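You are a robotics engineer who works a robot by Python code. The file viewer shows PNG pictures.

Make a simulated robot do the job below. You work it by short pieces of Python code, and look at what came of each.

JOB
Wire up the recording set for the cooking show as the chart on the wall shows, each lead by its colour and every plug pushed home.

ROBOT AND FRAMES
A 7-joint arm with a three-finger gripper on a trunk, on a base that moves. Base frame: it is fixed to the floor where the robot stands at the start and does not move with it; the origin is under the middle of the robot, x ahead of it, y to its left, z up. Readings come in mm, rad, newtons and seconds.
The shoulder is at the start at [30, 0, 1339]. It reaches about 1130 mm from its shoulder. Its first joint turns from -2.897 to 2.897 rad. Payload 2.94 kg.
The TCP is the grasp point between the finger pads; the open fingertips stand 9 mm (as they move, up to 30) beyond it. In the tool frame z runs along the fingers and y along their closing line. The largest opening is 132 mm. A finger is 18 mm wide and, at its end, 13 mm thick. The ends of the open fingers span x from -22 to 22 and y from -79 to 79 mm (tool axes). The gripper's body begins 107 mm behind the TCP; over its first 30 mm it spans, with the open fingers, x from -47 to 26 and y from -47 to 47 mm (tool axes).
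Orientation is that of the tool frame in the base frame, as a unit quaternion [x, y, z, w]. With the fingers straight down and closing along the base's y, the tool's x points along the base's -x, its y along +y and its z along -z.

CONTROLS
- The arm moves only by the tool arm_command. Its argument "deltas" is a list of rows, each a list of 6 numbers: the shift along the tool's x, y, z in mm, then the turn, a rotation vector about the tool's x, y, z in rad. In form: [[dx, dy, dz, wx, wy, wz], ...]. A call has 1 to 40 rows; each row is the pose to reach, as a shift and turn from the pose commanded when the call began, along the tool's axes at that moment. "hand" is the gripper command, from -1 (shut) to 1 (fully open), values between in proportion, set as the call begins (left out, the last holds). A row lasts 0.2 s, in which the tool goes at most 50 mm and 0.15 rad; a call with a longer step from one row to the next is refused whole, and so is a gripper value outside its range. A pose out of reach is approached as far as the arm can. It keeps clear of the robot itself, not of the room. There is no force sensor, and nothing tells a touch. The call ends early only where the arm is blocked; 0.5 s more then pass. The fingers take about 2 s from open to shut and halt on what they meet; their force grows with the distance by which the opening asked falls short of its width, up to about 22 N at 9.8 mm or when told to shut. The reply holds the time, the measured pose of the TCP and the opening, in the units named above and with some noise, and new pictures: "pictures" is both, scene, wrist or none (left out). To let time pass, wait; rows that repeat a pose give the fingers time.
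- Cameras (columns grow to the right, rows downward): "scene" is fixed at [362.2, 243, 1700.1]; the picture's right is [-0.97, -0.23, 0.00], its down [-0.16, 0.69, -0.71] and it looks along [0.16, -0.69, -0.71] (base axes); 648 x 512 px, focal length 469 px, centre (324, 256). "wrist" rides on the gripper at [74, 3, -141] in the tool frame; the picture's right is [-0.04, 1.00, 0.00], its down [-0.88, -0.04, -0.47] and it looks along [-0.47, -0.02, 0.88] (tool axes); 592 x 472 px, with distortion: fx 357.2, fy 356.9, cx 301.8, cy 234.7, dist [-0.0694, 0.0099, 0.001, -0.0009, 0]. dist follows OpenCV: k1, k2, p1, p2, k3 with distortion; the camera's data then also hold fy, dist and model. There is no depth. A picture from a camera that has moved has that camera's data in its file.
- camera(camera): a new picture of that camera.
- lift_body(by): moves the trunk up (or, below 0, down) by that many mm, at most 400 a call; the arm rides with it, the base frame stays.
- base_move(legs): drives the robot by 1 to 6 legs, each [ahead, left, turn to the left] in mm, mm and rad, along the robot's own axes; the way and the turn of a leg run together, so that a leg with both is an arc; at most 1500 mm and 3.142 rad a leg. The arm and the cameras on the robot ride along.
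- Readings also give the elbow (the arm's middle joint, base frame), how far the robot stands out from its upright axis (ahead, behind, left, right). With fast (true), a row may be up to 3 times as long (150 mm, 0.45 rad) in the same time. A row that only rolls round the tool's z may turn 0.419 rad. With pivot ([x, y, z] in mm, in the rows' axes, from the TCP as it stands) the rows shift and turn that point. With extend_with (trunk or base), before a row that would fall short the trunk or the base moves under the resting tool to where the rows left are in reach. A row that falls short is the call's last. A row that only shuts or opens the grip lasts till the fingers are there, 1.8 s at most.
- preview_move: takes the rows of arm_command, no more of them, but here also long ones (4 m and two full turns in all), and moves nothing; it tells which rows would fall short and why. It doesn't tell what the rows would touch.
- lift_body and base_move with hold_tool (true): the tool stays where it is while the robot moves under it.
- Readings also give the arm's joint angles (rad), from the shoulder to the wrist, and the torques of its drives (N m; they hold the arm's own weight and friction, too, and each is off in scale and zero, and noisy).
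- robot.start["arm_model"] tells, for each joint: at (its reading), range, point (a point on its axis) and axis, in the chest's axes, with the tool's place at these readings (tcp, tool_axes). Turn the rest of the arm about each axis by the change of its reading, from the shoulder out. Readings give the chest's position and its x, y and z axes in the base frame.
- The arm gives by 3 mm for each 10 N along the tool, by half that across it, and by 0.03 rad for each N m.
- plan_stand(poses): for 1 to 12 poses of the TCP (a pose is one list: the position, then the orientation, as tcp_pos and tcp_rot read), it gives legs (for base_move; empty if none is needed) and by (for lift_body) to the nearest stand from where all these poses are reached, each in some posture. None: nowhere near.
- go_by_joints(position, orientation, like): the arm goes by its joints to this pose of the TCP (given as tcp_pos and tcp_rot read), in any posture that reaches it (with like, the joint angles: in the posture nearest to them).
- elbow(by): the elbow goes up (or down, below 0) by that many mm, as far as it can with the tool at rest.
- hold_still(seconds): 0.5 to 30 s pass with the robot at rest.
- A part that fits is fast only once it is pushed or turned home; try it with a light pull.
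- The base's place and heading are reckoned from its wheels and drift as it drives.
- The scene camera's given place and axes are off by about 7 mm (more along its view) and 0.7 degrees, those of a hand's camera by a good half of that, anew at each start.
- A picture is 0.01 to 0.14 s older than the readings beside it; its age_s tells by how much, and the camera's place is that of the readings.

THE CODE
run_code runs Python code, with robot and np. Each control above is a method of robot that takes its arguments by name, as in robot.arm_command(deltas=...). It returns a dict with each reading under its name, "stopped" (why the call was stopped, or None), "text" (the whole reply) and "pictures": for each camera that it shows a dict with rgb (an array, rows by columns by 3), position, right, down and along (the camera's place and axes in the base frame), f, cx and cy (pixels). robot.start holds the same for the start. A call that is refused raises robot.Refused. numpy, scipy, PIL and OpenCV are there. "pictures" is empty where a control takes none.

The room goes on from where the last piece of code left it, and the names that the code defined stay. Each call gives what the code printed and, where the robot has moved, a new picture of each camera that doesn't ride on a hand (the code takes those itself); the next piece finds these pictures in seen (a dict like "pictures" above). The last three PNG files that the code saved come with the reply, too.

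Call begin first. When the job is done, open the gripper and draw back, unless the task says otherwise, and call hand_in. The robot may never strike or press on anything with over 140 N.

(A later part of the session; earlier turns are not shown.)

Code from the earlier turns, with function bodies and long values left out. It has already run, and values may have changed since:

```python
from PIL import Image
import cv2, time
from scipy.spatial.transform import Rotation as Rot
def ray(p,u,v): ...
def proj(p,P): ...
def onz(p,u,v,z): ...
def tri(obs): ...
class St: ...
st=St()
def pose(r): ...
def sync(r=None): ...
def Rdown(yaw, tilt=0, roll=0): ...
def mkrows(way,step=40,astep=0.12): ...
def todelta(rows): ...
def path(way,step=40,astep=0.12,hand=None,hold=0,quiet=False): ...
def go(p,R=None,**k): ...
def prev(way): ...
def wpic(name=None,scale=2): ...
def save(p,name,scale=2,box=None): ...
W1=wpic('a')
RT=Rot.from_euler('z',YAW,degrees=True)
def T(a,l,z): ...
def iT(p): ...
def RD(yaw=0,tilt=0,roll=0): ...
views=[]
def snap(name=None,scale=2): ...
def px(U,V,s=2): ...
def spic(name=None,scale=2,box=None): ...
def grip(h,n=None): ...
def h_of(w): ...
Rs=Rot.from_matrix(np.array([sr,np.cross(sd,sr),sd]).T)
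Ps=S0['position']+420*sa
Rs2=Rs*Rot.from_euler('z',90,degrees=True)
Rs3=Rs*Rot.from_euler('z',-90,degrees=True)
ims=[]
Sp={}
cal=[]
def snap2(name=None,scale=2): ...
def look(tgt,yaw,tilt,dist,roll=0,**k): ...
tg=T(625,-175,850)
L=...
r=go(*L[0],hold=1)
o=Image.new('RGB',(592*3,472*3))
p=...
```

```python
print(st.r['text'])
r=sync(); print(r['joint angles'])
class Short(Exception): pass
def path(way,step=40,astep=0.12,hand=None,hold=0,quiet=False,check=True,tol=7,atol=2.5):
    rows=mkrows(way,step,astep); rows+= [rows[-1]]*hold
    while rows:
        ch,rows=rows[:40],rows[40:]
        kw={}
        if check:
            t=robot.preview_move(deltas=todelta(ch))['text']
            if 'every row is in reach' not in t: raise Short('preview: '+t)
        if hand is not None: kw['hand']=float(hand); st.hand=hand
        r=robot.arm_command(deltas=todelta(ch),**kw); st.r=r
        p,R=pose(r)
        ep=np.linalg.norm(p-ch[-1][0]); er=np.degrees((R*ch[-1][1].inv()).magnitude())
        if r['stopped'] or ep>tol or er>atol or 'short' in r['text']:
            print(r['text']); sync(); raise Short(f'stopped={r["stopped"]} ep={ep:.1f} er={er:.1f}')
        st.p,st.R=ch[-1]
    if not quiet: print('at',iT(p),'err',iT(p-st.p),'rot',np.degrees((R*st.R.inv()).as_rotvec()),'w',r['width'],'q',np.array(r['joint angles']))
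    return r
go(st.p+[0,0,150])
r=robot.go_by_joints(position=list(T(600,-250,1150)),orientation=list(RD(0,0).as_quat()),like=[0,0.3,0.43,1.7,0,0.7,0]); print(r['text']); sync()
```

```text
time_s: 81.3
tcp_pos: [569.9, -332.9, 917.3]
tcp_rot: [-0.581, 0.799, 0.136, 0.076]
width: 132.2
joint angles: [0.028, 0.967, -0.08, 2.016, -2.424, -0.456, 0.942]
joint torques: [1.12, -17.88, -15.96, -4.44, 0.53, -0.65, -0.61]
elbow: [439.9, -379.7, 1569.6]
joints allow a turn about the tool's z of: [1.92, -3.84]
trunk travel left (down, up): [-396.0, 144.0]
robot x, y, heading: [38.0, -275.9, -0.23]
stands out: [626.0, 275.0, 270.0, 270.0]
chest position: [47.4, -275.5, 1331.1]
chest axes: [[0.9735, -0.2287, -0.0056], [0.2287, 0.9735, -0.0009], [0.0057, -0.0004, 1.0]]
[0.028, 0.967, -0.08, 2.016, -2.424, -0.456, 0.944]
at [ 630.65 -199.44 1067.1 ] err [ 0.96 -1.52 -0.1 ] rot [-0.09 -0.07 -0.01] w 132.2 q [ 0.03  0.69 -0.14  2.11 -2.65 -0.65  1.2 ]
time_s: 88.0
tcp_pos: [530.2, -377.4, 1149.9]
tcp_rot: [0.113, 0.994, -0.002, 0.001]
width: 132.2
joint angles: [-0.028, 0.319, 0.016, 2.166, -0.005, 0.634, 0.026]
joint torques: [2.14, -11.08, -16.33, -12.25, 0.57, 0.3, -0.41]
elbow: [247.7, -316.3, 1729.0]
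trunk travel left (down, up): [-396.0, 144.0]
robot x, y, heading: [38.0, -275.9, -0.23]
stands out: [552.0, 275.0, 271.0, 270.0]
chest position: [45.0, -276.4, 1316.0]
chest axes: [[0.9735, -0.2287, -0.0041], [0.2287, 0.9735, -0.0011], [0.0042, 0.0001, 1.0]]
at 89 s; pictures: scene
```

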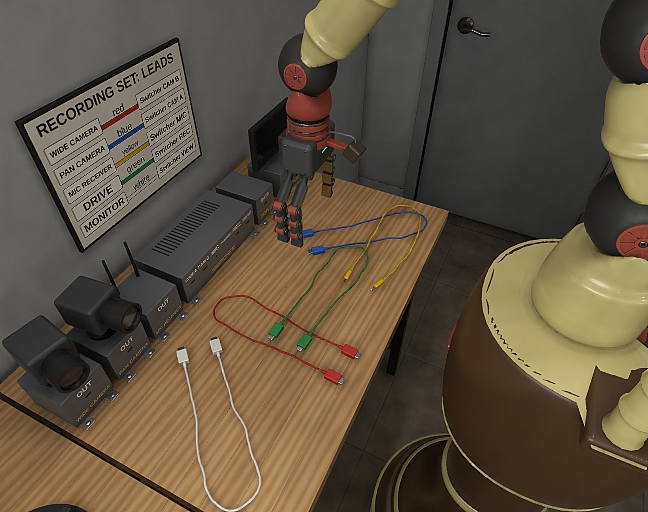

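```python
r=robot.lift_body(by=-270,hold_tool=True); print(r['text']); sync()
from scipy.optimize import least_squares
from scipy.spatial import ConvexHull
from scipy.ndimage import map_coordinates
from PIL import ImageDraw
SC={'green':np.array([-1,1,0.]),'red':np.array([1,-1.5,0.]),'blue':np.array([-1,0,1.]),'yellow':np.array([0,1,-1.7]),'white':np.array([-0.5,0,1.])}
CORN=np.array([[i,j,k] for i in(-1,1) for j in(-1,1) for k in(-1,1)],float)
def camfix(p,he):
    Rc=np.array([p['right'],p['down'],p['along']]).T
    Rn=Rc@Rot.from_rotvec(he[3:6]).as_matrix()
    q=dict(p); q['position']=np.array(p['position'])+Rc@he[:3]; q['right'],q['down'],q['along']=Rn.T
    return q
def box_samples(cam,c,R,dim,rad,n=9):
    loc=CORN*(np.array(dim)/2-rad); uv=proj(cam,c+R.apply(loc)); h=ConvexHull(uv).vertices; out=[]
    for i,j in zip(h,np.roll(h,-1)):
        ln=np.linalg.norm(uv[i]-uv[j])
        if ln<5 or np.sum(CORN[i]!=CORN[j])!=1: continue
        for t in np.linspace(0.08,0.92,max(2,int(ln/3))): out.append((i,j,t))
    return np.array(out)
def box_pts(cam,c,R,dim,rad,S):
    V=c+R.apply(CORN*(np.array(dim)/2-rad)); i=S[:,0].astype(int);j=S[:,1].astype(int);t=S[:,2:3]
    P=V[i]*(1-t)+V[j]*t; nrm=np.cross(V[j]-V[i],P-cam['position']); nrm/=np.linalg.norm(nrm,axis=1,keepdims=True)
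    nrm*=np.sign(np.sum(nrm*(P-c),1,keepdims=True))
    uv=proj(cam,P+rad*nrm); e=proj(cam,V[j])-proj(cam,V[i]); n2=np.c_[-e[:,1],e[:,0]]; n2/=np.linalg.norm(n2,axis=1,keepdims=True)
    n2*=np.sign(np.sum(n2*(proj(cam,P+(rad+1)*nrm)-uv),1,keepdims=True))
    return uv,n2
def edges(img,uv,n2,rng,thr=8):
    ts=np.arange(-rng-1.5,rng+1.51,0.25); X=uv[:,None,:]+ts[None,:,None]*n2[:,None,:]
    pr=map_coordinates(img,[X[...,1],X[...,0]],order=1,mode='nearest')
    g=pr[:,:-6]-pr[:,6:]; tt=ts[3:-3]; k=np.argmax(g,1); t=np.zeros(len(uv))
    for a in range(len(uv)):
        lo,hi=max(0,k[a]-5),min(len(tt),k[a]+6); w=np.clip(g[a,lo:hi]-0.5*g[a,k[a]],0,None); t[a]=(w*tt[lo:hi]).sum()/max(w.sum(),1e-9)
    ok=(g.max(1)>thr)&(np.abs(t)<rng)&(uv[:,0]>3)&(uv[:,0]<img.shape[1]-4)&(uv[:,1]>3)&(uv[:,1]<img.shape[0]-4)
    return uv+t[:,None]*n2,ok
def simg(p,col): return p['rgb'].astype(float)@SC[col]
def Rpl(y,pitch=0,roll=0): return RT*Rot.from_euler('ZYX',[y,pitch,roll],degrees=True)
g1=tri([(cal[0],282,124),(cal[4],953-592,636-472),(cal[1],876-592,137)]);g2=tri([(cal[0],290,222),(cal[4],845-592,632-472),(cal[1],884-592,214)])
print(iT(g1[0]),g1[1],iT(g2[0]),g2[1])
use=cal+[views[5],W1][:1]
x=np.r_[np.zeros(6),32,22,12,iT(g1[0])-[0,0,3],90,0,0,iT(g2[0])-[0,0,3],90,0,0,np.zeros(6*len(use))]
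def cams(x): return [camfix(camfix(p,x[21+6*i:27+6*i]),x[:6]) for i,p in enumerate(use)]
for rng in (7,4,2,1.5):
    obs=[]
    for i,cm in enumerate(cams(x)):
        for b in (9,15):
            S=box_samples(cm,T(*x[b:b+3]),Rpl(*x[b+3:b+6]),x[6:9],1.5); uv,n2=box_pts(cm,T(*x[b:b+3]),Rpl(*x[b+3:b+6]),x[6:9],1.5,S)
            m,ok=edges(simg(cm,'green'),uv,n2,rng,25)
            if ok.sum()>3: obs.append((i,b,S[ok],m[ok]))
    def res(x):
        C=cams(x);o=[]
        for i,b,S,m in obs:
            uv,n2=box_pts(C[i],T(*x[b:b+3]),Rpl(*x[b+3:b+6]),x[6:9],1.5,S); o.append(np.sum((uv-m)*n2,1)/0.4)
        o.append(x[:3]/4);o.append(x[3:6]/0.008);o.append((x[21:].reshape(-1,6)/[.3,.3,.3,.001,.001,.001]).ravel())
        return np.concatenate(o)
    sol=least_squares(res,x,loss='soft_l1',x_scale='jac',max_nfev=15);x=sol.x
    print(rng,np.median(np.abs(sol.fun))*.4,x[:3],np.degrees(x[3:6]),x[6:9],x[9:15],x[15:21])
print(x[21:].reshape(-1,6)*[1,1,1,57,57,57])
xcal=x.copy()
```

```text
time_s: 93.3
tcp_pos: [530.8, -377.7, 1150.2]
tcp_rot: [0.113, 0.994, -0.002, 0.001]
width: 132.2
joint angles: [-0.028, 0.133, -0.199, 1.916, -0.003, 1.286, 0.023]
joint torques: [0.49, -8.12, -15.29, -17.61, 0.48, -0.05, -0.54]
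elbow: [124.1, -293.2, 1496.1]
trunk travel left (down, up): [-111.0, 429.0]
robot x, y, heading: [38.0, -275.9, -0.23]
stands out: [547.0, 275.0, 270.0, 270.0]
chest position: [42.9, -273.9, 1046.5]
chest axes: [[0.9735, -0.2287, -0.0034], [0.2287, 0.9735, -0.001], [0.0035, 0.0002, 1.0]]
[ 586.12 -185.22  857.63] [2.11 1.4  1.71] [ 652.98 -184.37  857.18] [1.33 1.39 1.37]
7 0.13609534662529452 [ 0.14 -0.75 -2.02] [0.16 0.03 0.32] [30.74 19.78 10.83] [ 586.31 -185.83  852.77   86.29    1.06    1.27] [ 654.29 -185.47  852.97   87.13    1.73   -2.03]
4 0.1166332323344923 [  0.07  -1.98 -11.2 ] [ 0.19 -0.11  0.64] [32.23 20.98 11.24] [ 584.13 -186.22  846.75   85.64    0.6     1.06] [ 656.67 -186.11  846.13   86.78    0.85   -2.97]
2 0.11045708823333951 [  0.15  -2.68 -10.99] [ 0.05 -0.12  0.69] [32.19 20.94 11.28] [ 584.12 -186.07  846.64   85.5     0.42    0.4 ] [ 656.59 -186.05  846.14   86.8     0.75   -2.86]
1.5 0.11194736900973175 [  0.11  -2.6  -10.79] [ 0.07 -0.11  0.68] [32.22 20.92 11.29] [ 584.15 -186.11  846.65   85.53    0.52    0.38] [ 656.57 -186.06  846.12   86.8     0.78   -2.93]
[[ 0.19  0.21 -0.34 -0.02  0.03 -0.  ]
 [-0.29 -0.18  0.38  0.01 -0.02 -0.02]
 [ 0.91  0.22 -0.35 -0.02  0.04  0.03]
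 [ 0.41 -0.17  0.22  0.02  0.03  0.03]
 [-0.1  -0.58 -0.27  0.07 -0.01 -0.03]
 [-0.06  0.03 -0.   -0.01 -0.01  0.01]
 [ 0.03  0.04 -0.03 -0.01 -0.    0.02]
 [-0.16 -0.13  0.84  0.02 -0.02 -0.03]
 [-0.25  0.49 -0.03 -0.04 -0.02  0.  ]
 [-0.02  0.   -0.    0.   -0.   -0.  ]]
at 94 s; pictures: scene
```

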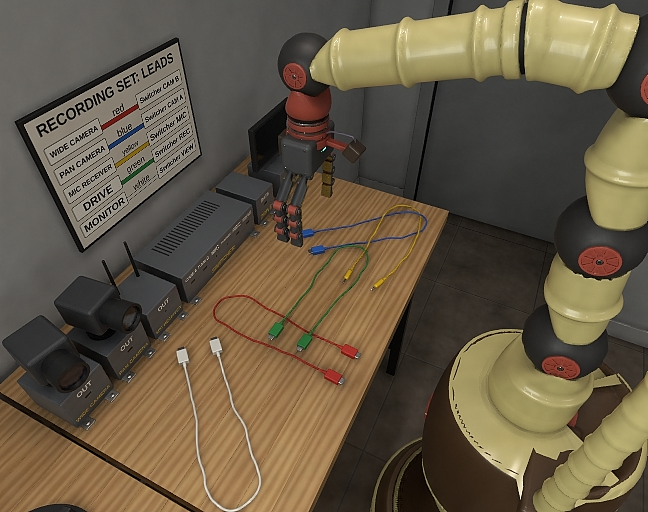

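```python
n0=len(cal)
for a,l,z,y,t in [(620,-300,1080,0,-12),(600,-480,1080,0,-12),(600,-480,950,0,-12),(620,-300,930,0,0),(620,-60,930,0,0),(630,-30,1080,0,-12),(620,-180,920,-70,0),(630,-180,900,0,0)]:
    go(T(a,l,z),RD(y,t),hold=1); snap2()
o=Image.new('RGB',(592*3,472*3))
for i,p in enumerate(cal[n0:]): o.paste(Image.fromarray(p['rgb']),(592*(i%3),472*(i//3)))
o.save('c.png')
```

```text
at [ 617.45 -300.3  1079.7 ] err [-2.55 -0.3  -0.3 ] rot [ 0.27 -0.01  0.  ] w 132.2 q [ 0.07  0.31 -0.14  1.82 -0.01  1.36 -0.07]
at [ 598.48 -479.71 1079.9 ] err [-1.52  0.29 -0.1 ] rot [ 0.27 -0.01  0.  ] w 132.2 q [ 0.39  0.35 -0.12  1.74 -0.08  1.37 -0.38]
at [ 597.39 -478.53  949.2 ] err [-2.61  1.47 -0.8 ] rot [ 0.27 -0.01  0.  ] w 132.2 q [ 0.39  0.41  0.01  1.84 -0.09  1.08 -0.35]
at [ 618.2  -300.44  930.3 ] err [-1.8  -0.44  0.3 ] rot [0.38 0.3  0.11] w 132.2 q [ 0.08  0.24  0.08  2.03  0.01  0.79 -0.09]
at [616.23 -60.67 931.9 ] err [-3.77 -0.67  1.9 ] rot [ 0.13  0.1  -0.12] w 132.2 q [-0.39  0.3   0.1   1.92  0.01  0.82  0.38]
at [ 629.66  -28.27 1081.2 ] err [-0.34  1.73  1.2 ] rot [ 0.39 -0.15  0.23] w 132.2 q [-0.4   0.37 -0.04  1.6   0.09  1.4   0.36]
at [ 618.19 -179.    920.3 ] err [-1.81  1.    0.3 ] rot [0.24 0.1  0.07] w 132.2 q [-0.17  0.22  0.16  1.98  0.01  0.77  1.38]
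at [ 627.94 -179.03  901.3 ] err [-2.06  0.97  1.3 ] rot [0.15 0.33 0.11] w 132.2 q [-0.17  0.25  0.2   1.95  0.    0.74  0.15]
at 114 s; pictures: scene, c.png
```

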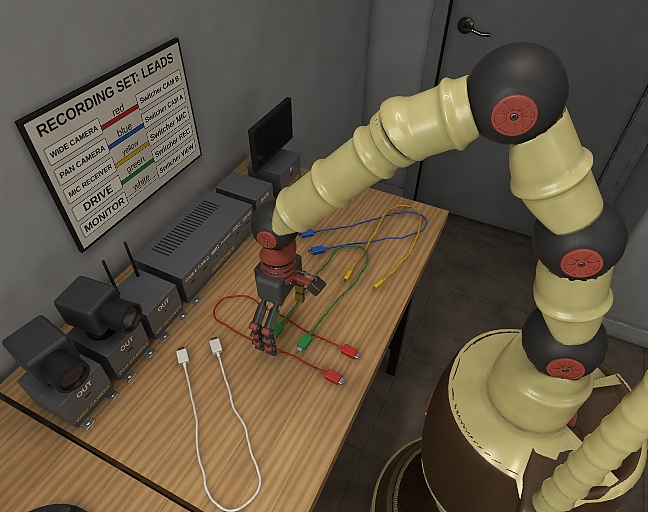

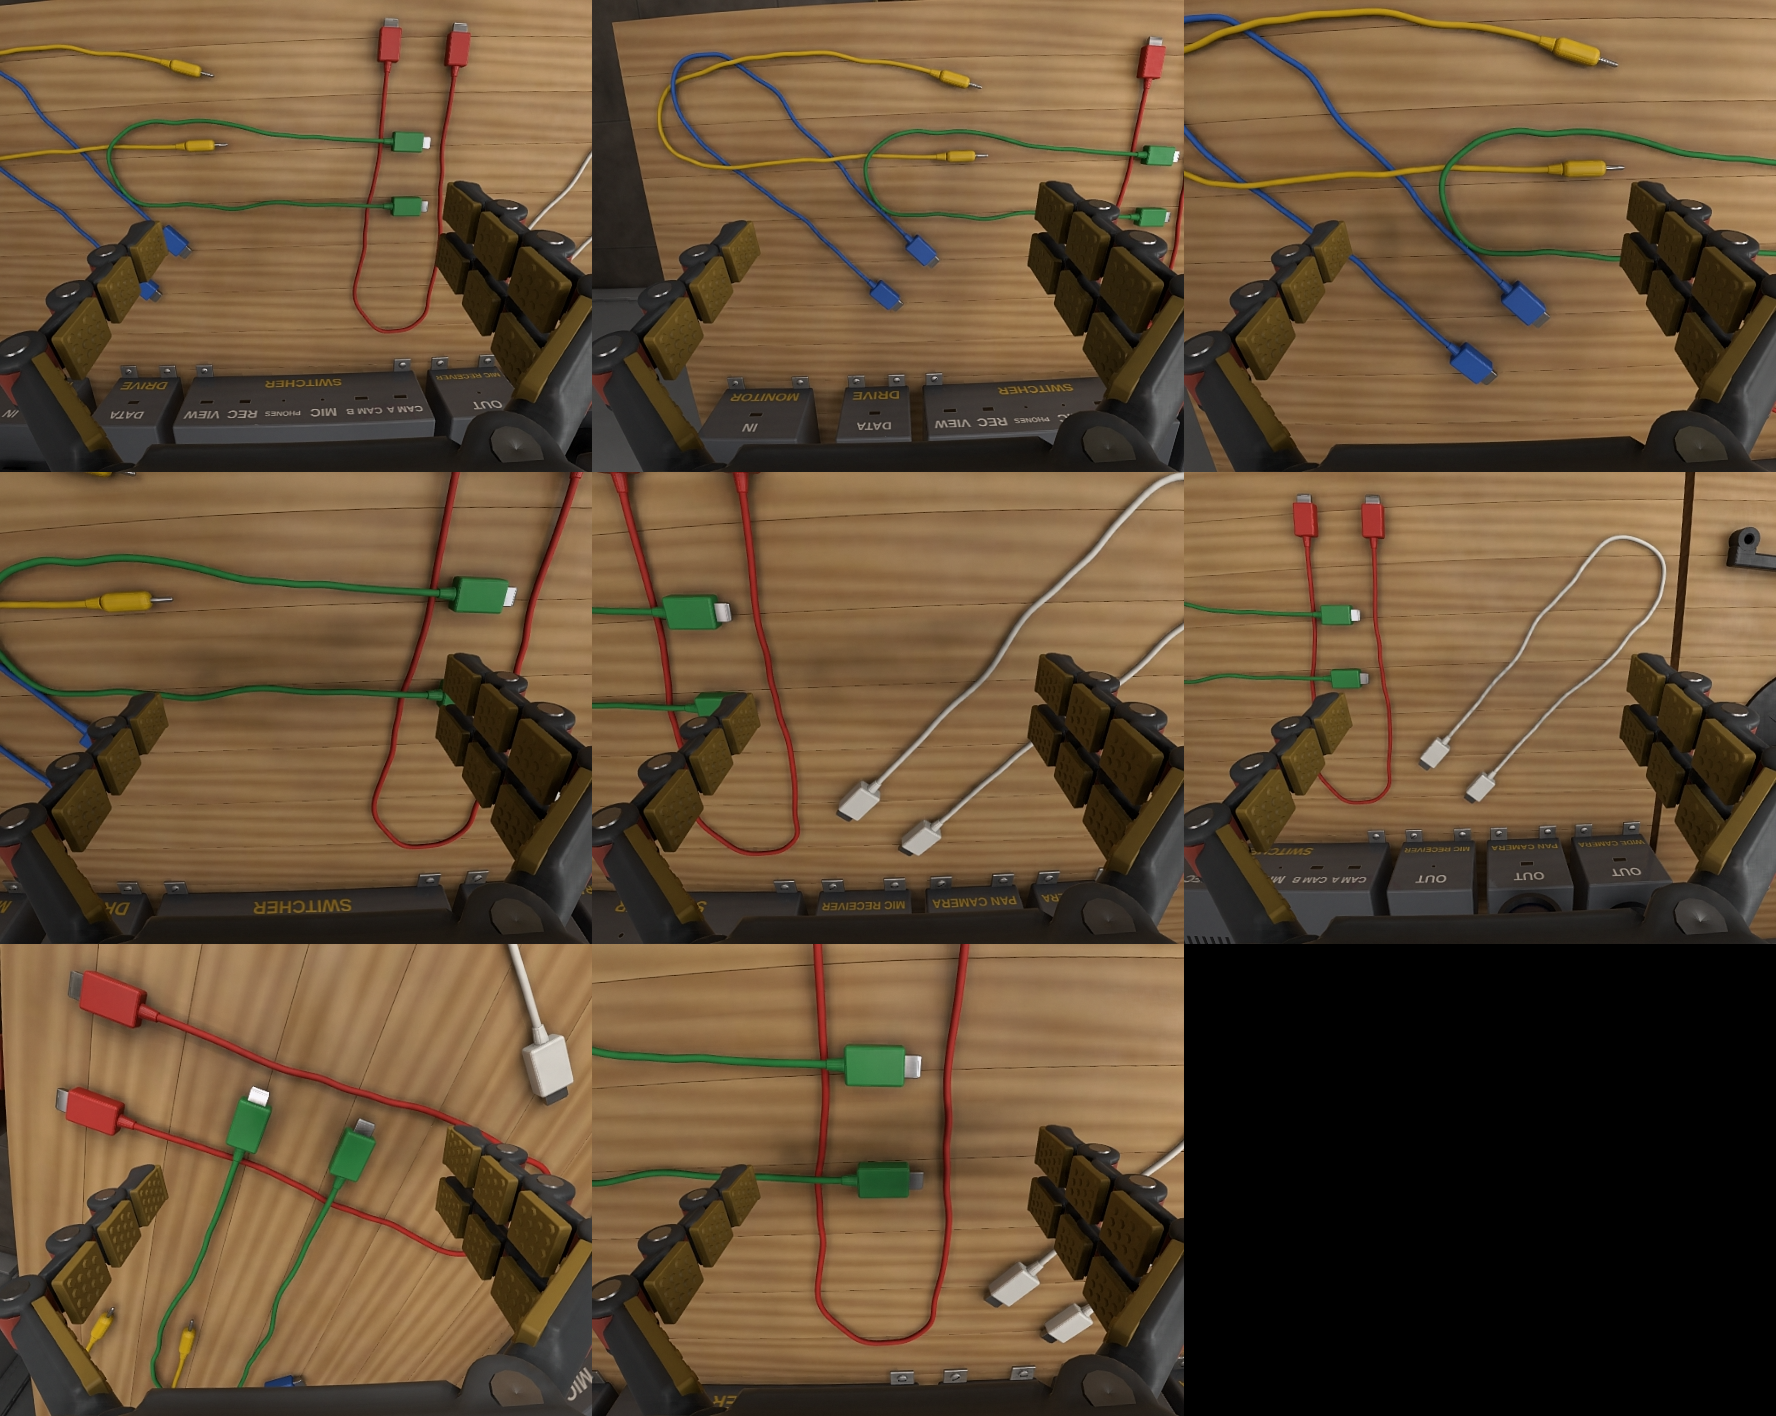

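```python
use=cal+views
he0=np.array([0,-1.5,-3,0,0,0.008])
def guess(i,u,v,z=851): return iT(onz(camfix(cal[i],he0),u,v,z))
plugs=[('green',0,[585,-186,849.5,86,0,0]),('green',0,[655,-186,849.5,87,0,0]),
 ('red',1,[*guess(n0+5,1304-1184,519-472)[:2],849.5,178,0,0]),('red',1,[*guess(n0+5,1373-1184,520-472)[:2],849.5,180,0,0]),
 ('white',1,[*guess(n0+4,858-592,802-472)[:2],849.5,-42,0,0]),('white',1,[*guess(n0+4,920-592,838-472)[:2],849.5,-45,0,0]),
 ('blue',1,[*guess(n0+2,1524-1184,303)[:2],849.5,42,0,0]),('blue',1,[*guess(n0+2,1470-1184,362)[:2],849.5,42,0,0])]
for p in plugs: print(p[0],np.array(p[2]))
NP=len(plugs);B=12+6*NP
x=np.r_[he0,31.5,20.5,11,32,22,11,np.ravel([p[2] for p in plugs]),np.zeros(6*len(use))]
def cams(x): return [camfix(camfix(p,x[B+6*i:B+6+6*i]),x[:6]) for i,p in enumerate(use)]
def pp(x,k): b=12+6*k; d=6+3*plugs[k][1]; return T(*x[b:b+3]),Rpl(*x[b+3:b+6]),x[d:d+3],1.5
from scipy.sparse import lil_matrix
t0=time.time()
for rng in (6,3,2,1.5):
    obs=[]
    for i,cm in enumerate(cams(x)):
        for k in range(NP):
            a=pp(x,k); d=a[0]-cm['position']
            if d@cm['along']<0.72*np.linalg.norm(d): continue
            S=box_samples(cm,*a)
            if len(S)<5: continue
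            uv,n2=box_pts(cm,*a,S)
            m,ok=edges(simg(cm,plugs[k][0]),uv,n2,rng,25)
            if ok.mean()>0.6: obs.append((i,k,S[ok],m[ok]))
    def res(x):
        C=cams(x);o=[];A=[pp(x,k) for k in range(NP)]
        for i,k,S,m in obs:
            uv,n2=box_pts(C[i],*A[k],S); o.append(np.sum((uv-m)*n2,1)/0.4)
        o.append(x[:3]/4);o.append(x[3:6]/0.008);o.append((x[B:].reshape(-1,6)/[.3,.3,.3,.001,.001,.001]).ravel())
        return np.concatenate(o)
    nr=len(res(x));J=lil_matrix((nr,len(x)),dtype=int);q=0
    for i,k,S,m in obs:
        J[q:q+len(S),:12]=1;J[q:q+len(S),12+6*k:18+6*k]=1;J[q:q+len(S),B+6*i:B+6*i+6]=1;q+=len(S)
    for j in range(6): J[q+j,j]=1
    for j in range(len(x)-B): J[q+6+j,B+j]=1
    from scipy.optimize._numdiff import approx_derivative, group_columns
    grp=group_columns(J)
    jac=lambda x: approx_derivative(res,x,method='2-point',abs_step=1e-5,sparsity=(J,grp)).toarray()
    sol=least_squares(res,x,jac=jac,loss='soft_l1',x_scale='jac',max_nfev=10);x=sol.x
    print(rng,len(obs),np.median(np.abs(sol.fun))*.4,x[:3],np.degrees(x[3:6]),x[6:12],time.time()-t0)
print(x[12:B].reshape(-1,6))
print(x[B:].reshape(-1,6)*[1,1,1,57,57,57])
xcal=x.copy();HE=x[:6].copy()
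```

```text
green [ 585.  -186.   849.5   86.     0.     0. ]
green [ 655.  -186.   849.5   87.     0.     0. ]
red [ 492.11 -204.38  849.5   178.      0.      0.  ]
red [ 498.18 -134.4   849.5   180.      0.      0.  ]
white [749.96 -94.48 849.5  -42.     0.     0.  ]
white [796.04 -43.5  849.5  -45.     0.     0.  ]
blue [ 685.08 -452.1   849.5    42.      0.      0.  ]
blue [ 737.47 -497.78  849.5    42.      0.      0.  ]
6 52 0.2934427922093163 [-0.06 -1.92 -3.81] [ 0.07 -0.01  0.48] [30.92 20.22  9.52 31.53 21.01 10.21] 12.409526348114014
3 55 0.23205322136087145 [-0.05 -1.93 -3.89] [ 0.07 -0.01  0.48] [30.94 20.18  9.43 31.51 20.8  10.38] 22.96763300895691
2 55 0.12721197030305365 [-0.68 -2.55 -3.28] [0.35 0.17 0.19] [31.19 20.43  8.43 31.42 20.61 11.56] 36.412426710128784
1.5 56 0.09733346795488314 [-0.35 -2.81 -3.39] [0.3 0.1 0.2] [31.4  20.62  6.14 31.37 20.5  11.79] 53.168673038482666
[[ 585.33 -186.48  849.21   86.17   -1.     -0.04]
 [ 655.04 -185.85  849.15   87.33    0.29   -2.61]
 [ 489.01 -206.36  846.43  175.32   -0.23    1.45]
 [ 494.85 -136.9   846.42  175.34   -0.6     0.34]
 [ 749.18  -93.09  845.11  -42.46   -0.28    0.12]
 [ 797.24  -41.34  844.31  -41.63   -1.37    4.83]
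 [ 684.   -452.42  845.24   43.23    1.22   -0.59]
 [ 738.49 -496.93  844.92   44.47   -0.66   -0.19]]
[[-0.13  0.22  0.27 -0.04 -0.02  0.  ]
 [-0.72  0.    0.05 -0.02 -0.05 -0.01]
 [ 0.65  0.01  0.11 -0.01  0.02  0.03]
 [ 0.51 -0.15  1.04  0.    0.02 -0.01]
 [-0.06 -0.61 -0.58  0.1   0.03 -0.1 ]
 [-0.34  0.18 -0.42 -0.02 -0.04  0.01]
 [-0.25  0.18 -0.43 -0.02 -0.04  0.01]
 [-0.57  0.03  0.34 -0.   -0.03 -0.  ]
 [-0.08  0.46  0.12 -0.05 -0.01  0.  ]
 [ 0.18 -0.    0.01  0.01  0.07  0.01]
 [ 0.4   0.15  0.07 -0.06  0.06  0.04]
 [-0.19 -0.24  0.13  0.07 -0.03  0.01]
 [-0.25 -0.42 -0.03  0.04 -0.03 -0.02]
 [ 0.22 -0.03  0.27  0.1   0.01 -0.03]
 [ 0.07  0.08 -0.66 -0.    0.   -0.03]
 [ 0.31 -0.53 -0.35  0.05  0.01 -0.  ]
 [-0.16 -0.93  0.06  0.04 -0.02 -0.  ]
 [-0.   -0.    0.    0.   -0.    0.  ]
 [ 0.    0.   -0.   -0.   -0.   -0.  ]
 [-0.    0.    0.   -0.    0.    0.  ]
 [-0.13  0.13 -0.15 -0.02 -0.03 -0.02]
 [ 0.07  0.23  0.26 -0.07  0.04 -0.02]
 [ 0.4  -0.17 -0.42  0.04  0.06  0.1 ]
 [-0.15 -0.01 -0.1   0.   -0.03 -0.  ]
 [ 0.39  0.25  0.05 -0.03  0.04  0.03]
 [ 0.02  0.06  0.08 -0.02 -0.    0.  ]]
at 114 s; pictures: none, as the robot has not moved
```

```python
def simg(p,col):
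    a=p['rgb'].astype(float); return (a@SC[col])*150/(a.mean(2)+50)
def pp(x,k): b=12+6*k; return T(*x[b:b+3]),Rpl(*x[b+3:b+6]),x[9:12],1.5
x=xcal.copy(); x[9:12]=[31.6,20.8,12]; x[14]=x[20]=845.8; x[16:18]=0;x[22:24]=0
SI={}
for rng in (2.5,1.5,1.2):
    obs=[]
    for i,cm in enumerate(cams(x)):
        for k in range(NP):
            a=pp(x,k); d=a[0]-cm['position']
            if d@cm['along']<0.72*np.linalg.norm(d): continue
            S=box_samples(cm,*a)
            if len(S)<5: continue
            uv,n2=box_pts(cm,*a,S)
            key=(i,plugs[k][0])
            if key not in SI: SI[key]=simg(cm,plugs[k][0])
            m,ok=edges(SI[key],uv,n2,rng,20)
            if ok.mean()>0.6: obs.append((i,k,S[ok],m[ok]))
    nr=len(res(x));J=lil_matrix((nr,len(x)),dtype=int);q=0
    for i,k,S,m in obs:
        J[q:q+len(S),:12]=1;J[q:q+len(S),12+6*k:18+6*k]=1;J[q:q+len(S),B+6*i:B+6*i+6]=1;q+=len(S)
    for j in range(6): J[q+j,j]=1
    for j in range(len(x)-B): J[q+6+j,B+j]=1
    grp=group_columns(J)
    sol=least_squares(res,x,jac=jac,loss='soft_l1',x_scale='jac',max_nfev=8);x=sol.x
    print(rng,len(obs),np.median(np.abs(sol.fun))*.4,x[:3],np.degrees(x[3:6]),x[9:12])
print(x[12:B].reshape(-1,6))
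print((x[B:].reshape(-1,6)*[1,1,1,57,57,57]).std(0))
xcal=x.copy();HE=x[:6].copy();DIM=x[9:12].copy()
def crop(p,c,half=40,sc=8,pts=None,lines=None,gain=1.0):
    u0,v0=int(round(c[0]))-half,int(round(c[1]))-half
    a=np.clip(p['rgb']*float(gain),0,255).astype(np.uint8)
    im=Image.fromarray(a).crop((u0,v0,u0+2*half,v0+2*half)).resize((2*half*sc,2*half*sc),Image.BICUBIC); d=ImageDraw.Draw(im)
    f=lambda q:((q[0]-u0+.5)*sc,(q[1]-v0+.5)*sc)
    for q in (pts if pts is not None else []):
        X,Y=f(q); d.ellipse((X-1.5,Y-1.5,X+1.5,Y+1.5),fill=(255,0,255))
    for ln,col in (lines or []): d.line([f(q) for q in ln],fill=col,width=1)
    for u in range((u0//10+1)*10,u0+2*half,10): X=f((u,0))[0]; d.line([(X,0),(X,6)],fill='cyan'); d.text((X-8,8),str(u),fill='cyan')
    for v in range((v0//10+1)*10,v0+2*half,10): Y=f((0,v))[1]; d.line([(0,Y),(6,Y)],fill='cyan'); d.text((8,Y-5),str(v),fill='cyan')
    return im
def tile(ims,name,nc=3):
    w,h=ims[0].size; nr=(len(ims)+nc-1)//nc; o=Image.new('RGB',(w*min(nc,len(ims)),h*nr))
    for i,m in enumerate(ims): o.paste(m,(w*(i%nc),h*(i//nc)))
    o.save(name+'.png')
C=cams(x);ims=[]
for i,k in [(16,0),(1,0),(3,2),(15,4),(11,6),(len(cal)+1,4)]:
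    a=pp(x,k);S=box_samples(C[i],*a);uv,_=box_pts(C[i],*a,S);ims.append(crop(C[i],proj(C[i],a[0]),48,6,uv))
tile(ims,'a')
```

```text
2.5 65 0.1841231072787342 [-0.34 -2.84 -3.39] [0.3 0.1 0.2] [31.52 20.68 11.72]
1.5 65 0.16414626743027871 [ 0.35 -3.53 -4.41] [ 0.15 -0.02  0.15] [31.46 20.45 11.53]
1.2 63 0.1627570684564667 [ 0.35 -3.53 -4.41] [ 0.15 -0.02  0.15] [31.46 20.45 11.53]
[[ 585.12 -186.21  846.24   86.04    1.58   -0.38]
 [ 655.54 -185.53  845.87   87.29    1.3    -1.07]
 [ 488.59 -206.36  846.1   175.7    -0.74    3.14]
 [ 494.37 -136.67  846.09  175.31   -0.37   -0.8 ]
 [ 747.44  -91.84  849.19  -42.32   -0.74    1.14]
 [ 794.72  -41.14  848.43  -43.     -0.25   -1.93]
 [ 683.37 -452.8   847.03   43.41    0.27    0.25]
 [ 737.44 -497.09  847.34   44.5    -0.21   -0.71]]
[0.48 2.04 0.44 0.33 0.06 0.07]
at 114 s; pictures: a.png
```

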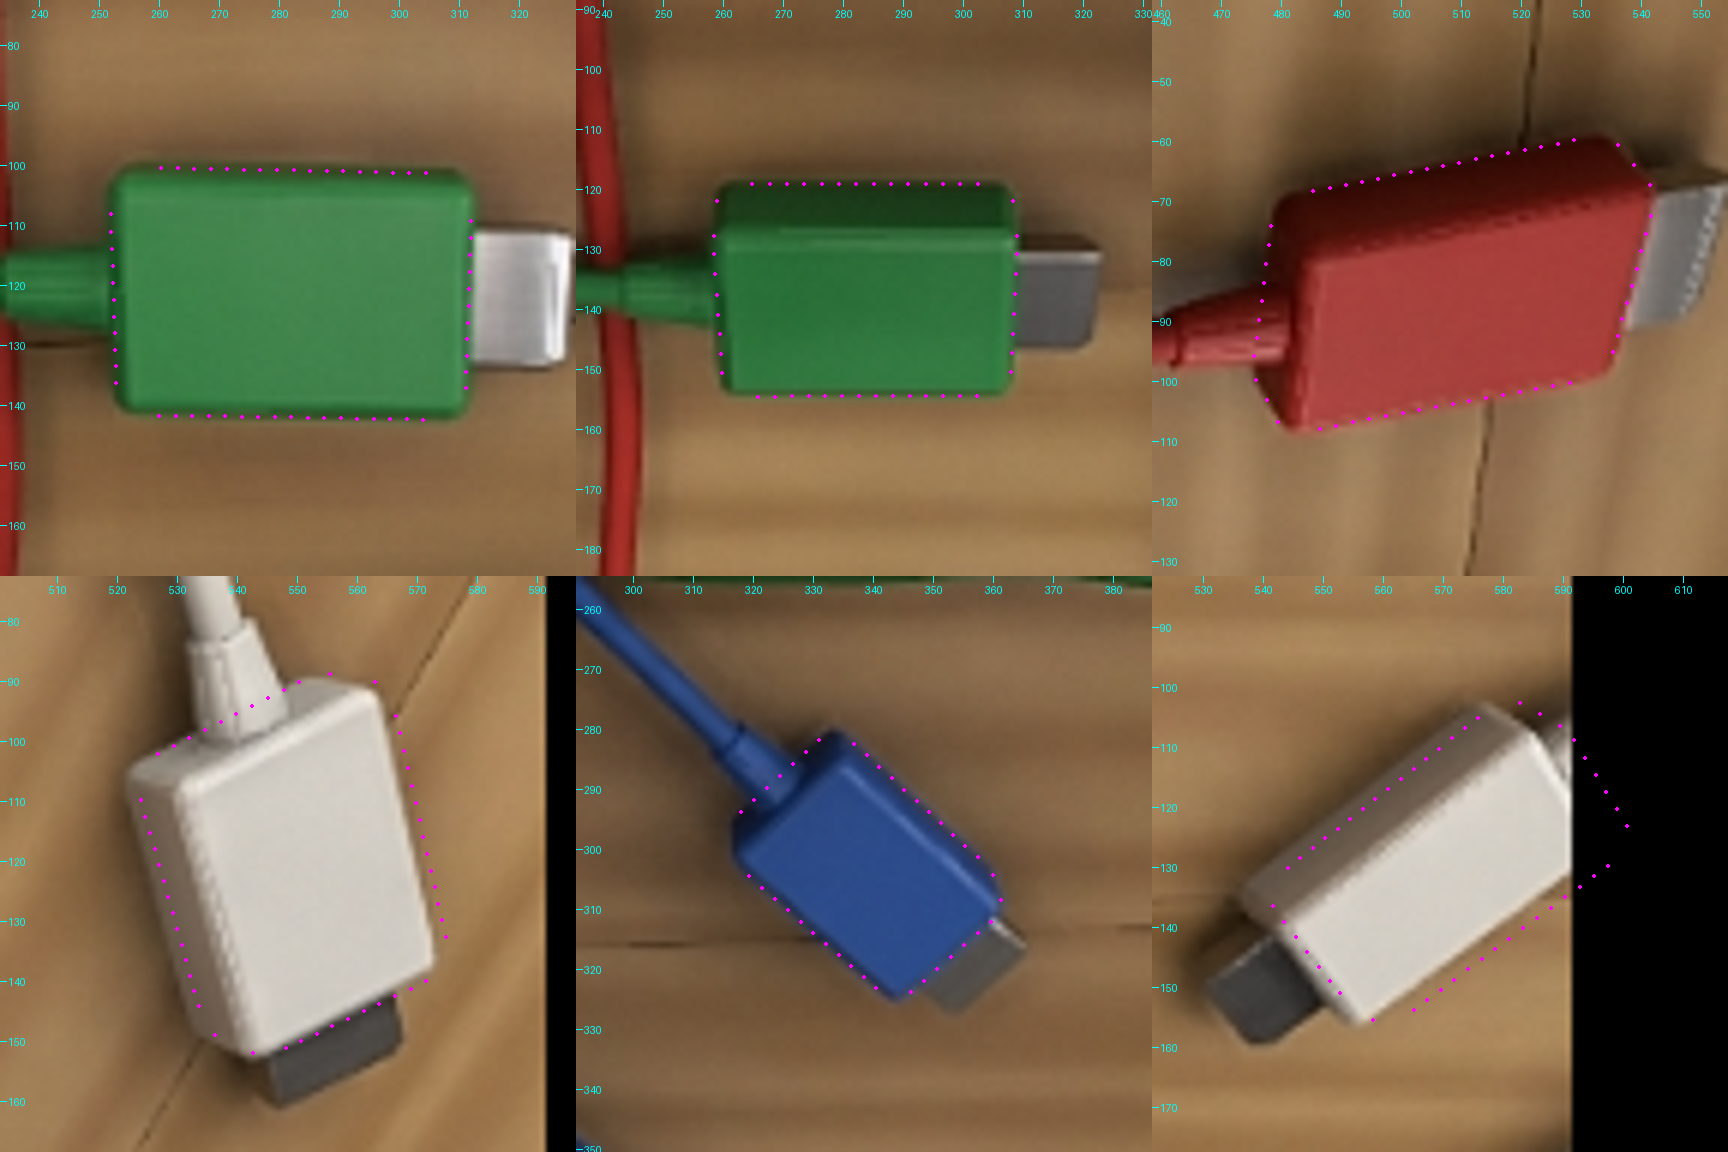

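```python
def gn(res,x,nrob,it=4,jac=None,c=1.0,h=1e-5):
    x=x.copy()
    for _ in range(it):
        r0=res(x)
        Jm=jac(x) if jac else np.array([(res(x+h*e)-r0)/h for e in np.eye(len(x))]).T
        w=np.ones(len(r0)); w[:nrob]=1/np.sqrt(1+(r0[:nrob]/c)**2)
        Hs=(Jm*w[:,None]).T@(Jm*w[:,None])+1e-6*np.eye(len(x))
        x-=np.linalg.solve(Hs,(Jm*w[:,None]).T@(r0*w))
    return x,res(x),np.sqrt(np.diag(np.linalg.inv(Hs)))
x=xcal.copy(); x[B:]=0; x[:6]=[-0.35,-2.81,-3.39,*np.radians([.3,.1,.2])]
x[12:B]=np.ravel([[585.33,-186.48,845.7,86.17,0,0],[655.3,-185.85,845.7,87.33,0,0],[489.01,-206.36,846.43,175.3,0,0],[494.85,-136.9,846.42,175.3,0,0],[749.18,-93.09,845.11,-42.46,0,0],[797.24,-41.34,844.6,-42,0,0],[684,-452.42,845.24,43.23,0,0],[738.49,-496.93,844.92,44.47,0,0]])
for rng in (3,2,1.5,1.2):
    obs=[]
    for i,cm in enumerate(cams(x)):
        for k in range(NP):
            a=pp(x,k); d=a[0]-cm['position']
            if d@cm['along']<0.72*np.linalg.norm(d): continue
            S=box_samples(cm,*a)
            if len(S)<5: continue
            uv,n2=box_pts(cm,*a,S)
            key=(i,plugs[k][0])
            if key not in SI: SI[key]=simg(cm,plugs[k][0])
            m,ok=edges(SI[key],uv,n2,rng,20)
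            if ok.mean()>0.6: obs.append((i,k,S[ok],m[ok]))
    nr=len(res(x));J=lil_matrix((nr,len(x)),dtype=int);q=0
    for i,k,S,m in obs:
        J[q:q+len(S),:12]=1;J[q:q+len(S),12+6*k:18+6*k]=1;J[q:q+len(S),B+6*i:B+6*i+6]=1;q+=len(S)
    for j in range(6): J[q+j,j]=1
    for j in range(len(x)-B): J[q+6+j,B+j]=1
    grp=group_columns(J)
    x,rr,sd=gn(res,x,q,it=4,jac=jac)
    print(rng,len(obs),np.median(np.abs(rr[:q]))*.4,x[:3],np.degrees(x[3:6]),x[9:12])
print(sd[:3],np.degrees(sd[3:6]))
print(x[12:B].reshape(-1,6))
print((x[B:].reshape(-1,6)*[1,1,1,57,57,57]).std(0))
xcal=x.copy();HE=x[:6].copy();DIM=x[9:12].copy()
C=cams(x);ims=[]
for i,k in [(16,0),(1,0),(3,2),(15,4),(11,6),(len(cal)+1,4)]:
    a=pp(x,k);S=box_samples(C[i],*a);uv,_=box_pts(C[i],*a,S);ims.append(crop(C[i],proj(C[i],a[0]),48,6,uv))
tile(ims,'a')
```

```text
3 66 0.1467518706755736 [ 0.09 -3.22 -3.79] [0.22 0.02 0.17] [31.44 20.46 11.59]
2 70 0.14659668167766793 [-0.19 -3.34 -3.76] [0.2  0.06 0.18] [31.49 20.51 11.52]
1.5 68 0.14040398318959105 [-0.19 -3.33 -3.82] [0.19 0.06 0.18] [31.49 20.53 11.52]
1.2 70 0.13695006946263266 [-0.09 -3.32 -3.77] [0.2  0.05 0.17] [31.51 20.54 11.5 ]
[0.18 0.3  0.31] [0.05 0.03 0.03]
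[[ 585.35 -186.43  846.19   86.08    1.24   -0.58]
 [ 655.53 -185.79  845.96   87.13    1.74   -2.73]
 [ 488.89 -206.5   846.11  175.24   -0.26    0.08]
 [ 494.67 -136.87  846.15  175.37   -0.43   -0.18]
 [ 748.74  -92.98  846.55  -42.52   -0.78    0.45]
 [ 796.    -41.35  846.65  -42.91   -0.41   -0.58]
 [ 683.76 -452.79  845.99   43.52    0.12   -0.  ]
 [ 738.1  -497.17  845.96   44.53   -0.33   -0.77]]
[0.31 0.28 0.27 0.06 0.05 0.05]
at 114 s; pictures: a.png
```

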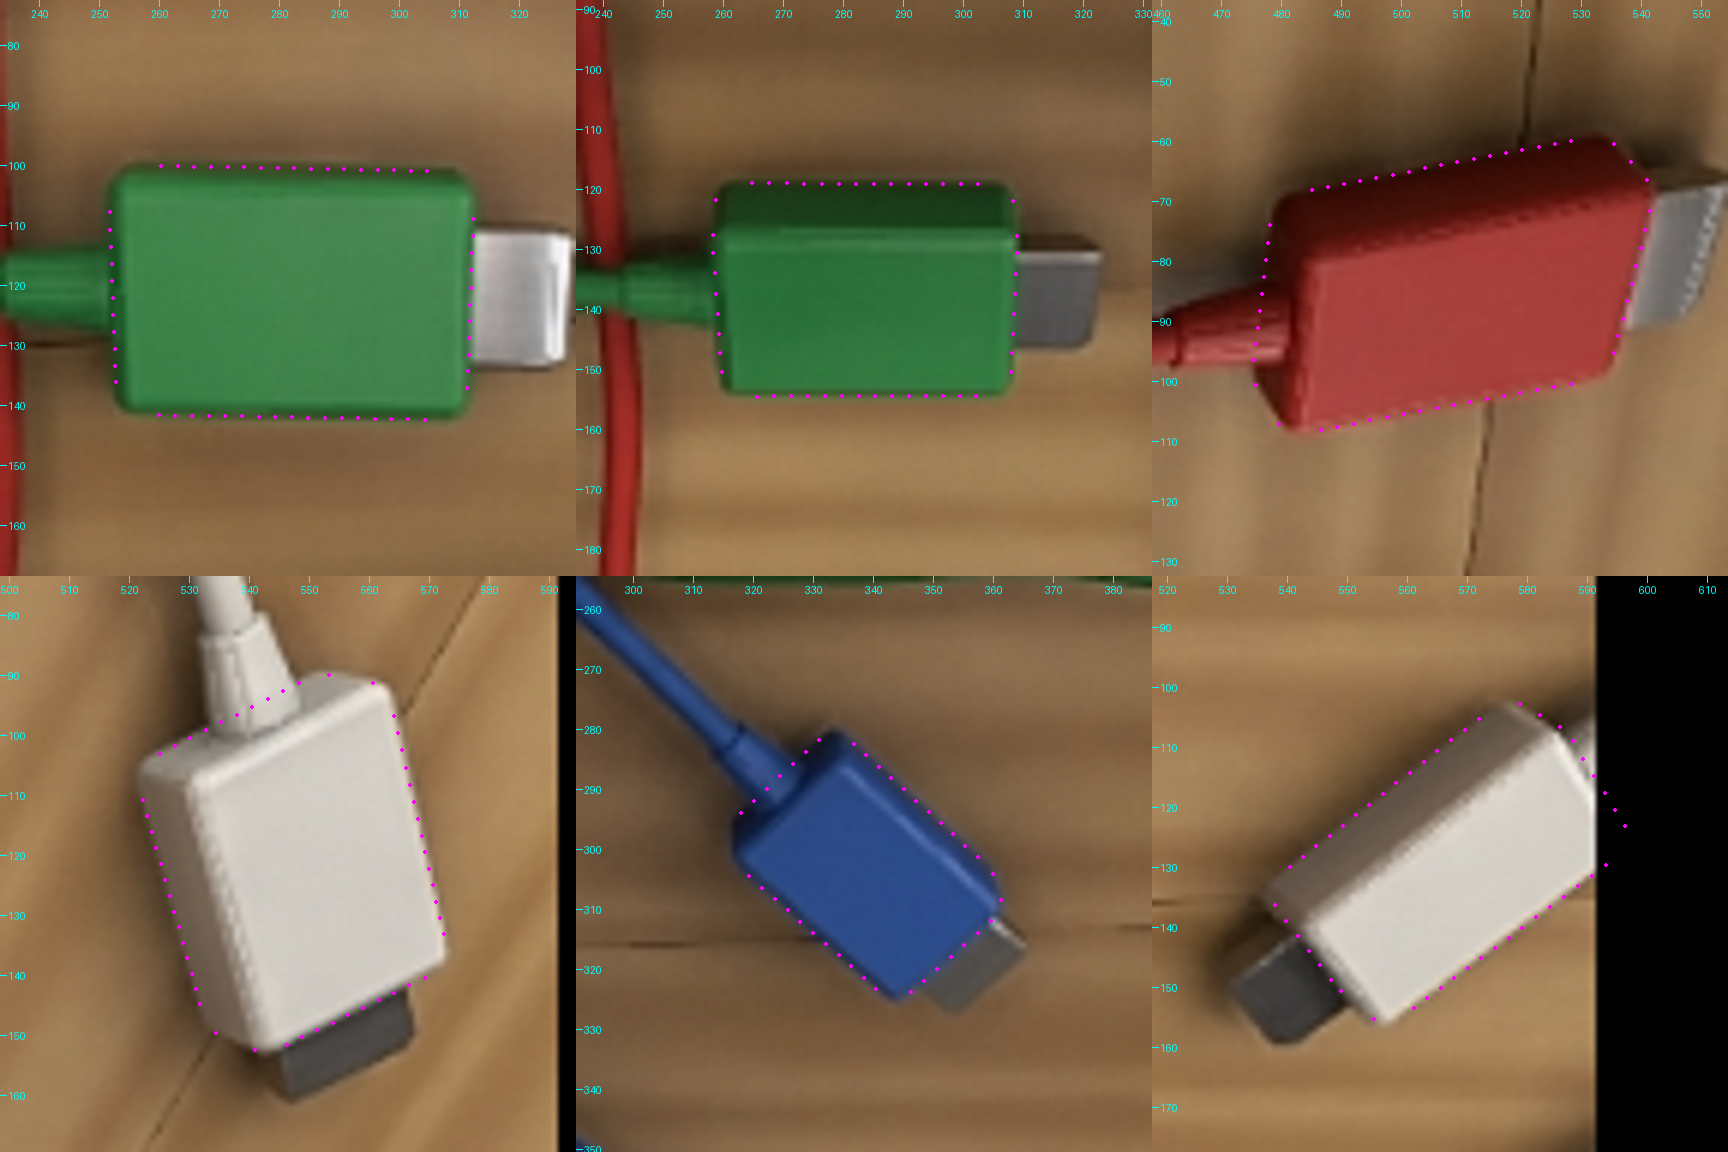

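```python
def wp(name=None,scale=2,settle=True):
    if settle: st.r=robot.hold_still(seconds=0.5)
    p=camfix(wpic(name,scale),HE); p['cmd']=(st.p.copy(),st.R); return p
go(T(700,-180,1000),RD(0,10))
go(T(760,-150,1010),RD(65,35)); La=wp('a')
go(T(750,20,1000),RD(0,35)); Lb=wp('b')
go(T(750,140,1000),RD(-10,35)); Lc=wp('c')
```

```text
at [ 699.18 -179.7   999.6 ] err [-0.82  0.3  -0.4 ] rot [0.09 0.06 0.06] w 132.2 q [-0.16  0.21  0.12  1.83 -0.03  0.8   0.17]
at [ 758.11 -147.59 1010.1 ] err [-1.89  2.41  0.1 ] rot [0.11 0.25 0.47] w 132.2 q [ 0.05  0.27  0.23  1.71  0.79  0.86 -1.7 ]
at [ 748.62   20.81 1000.  ] err [-1.38  0.81  0.  ] rot [ 0.17  0.19 -0.23] w 132.2 q [-0.55  0.26  0.19  1.81 -0.74  0.45  1.15]
at [ 746.95  140.54 1001.6 ] err [-3.05  0.54  1.6 ] rot [-0.03  0.1  -0.02] w 132.2 q [-0.75  0.44  0.16  1.54 -0.74  0.74  1.42]
at 124 s; pictures: scene, a.png, b.png, c.png
```

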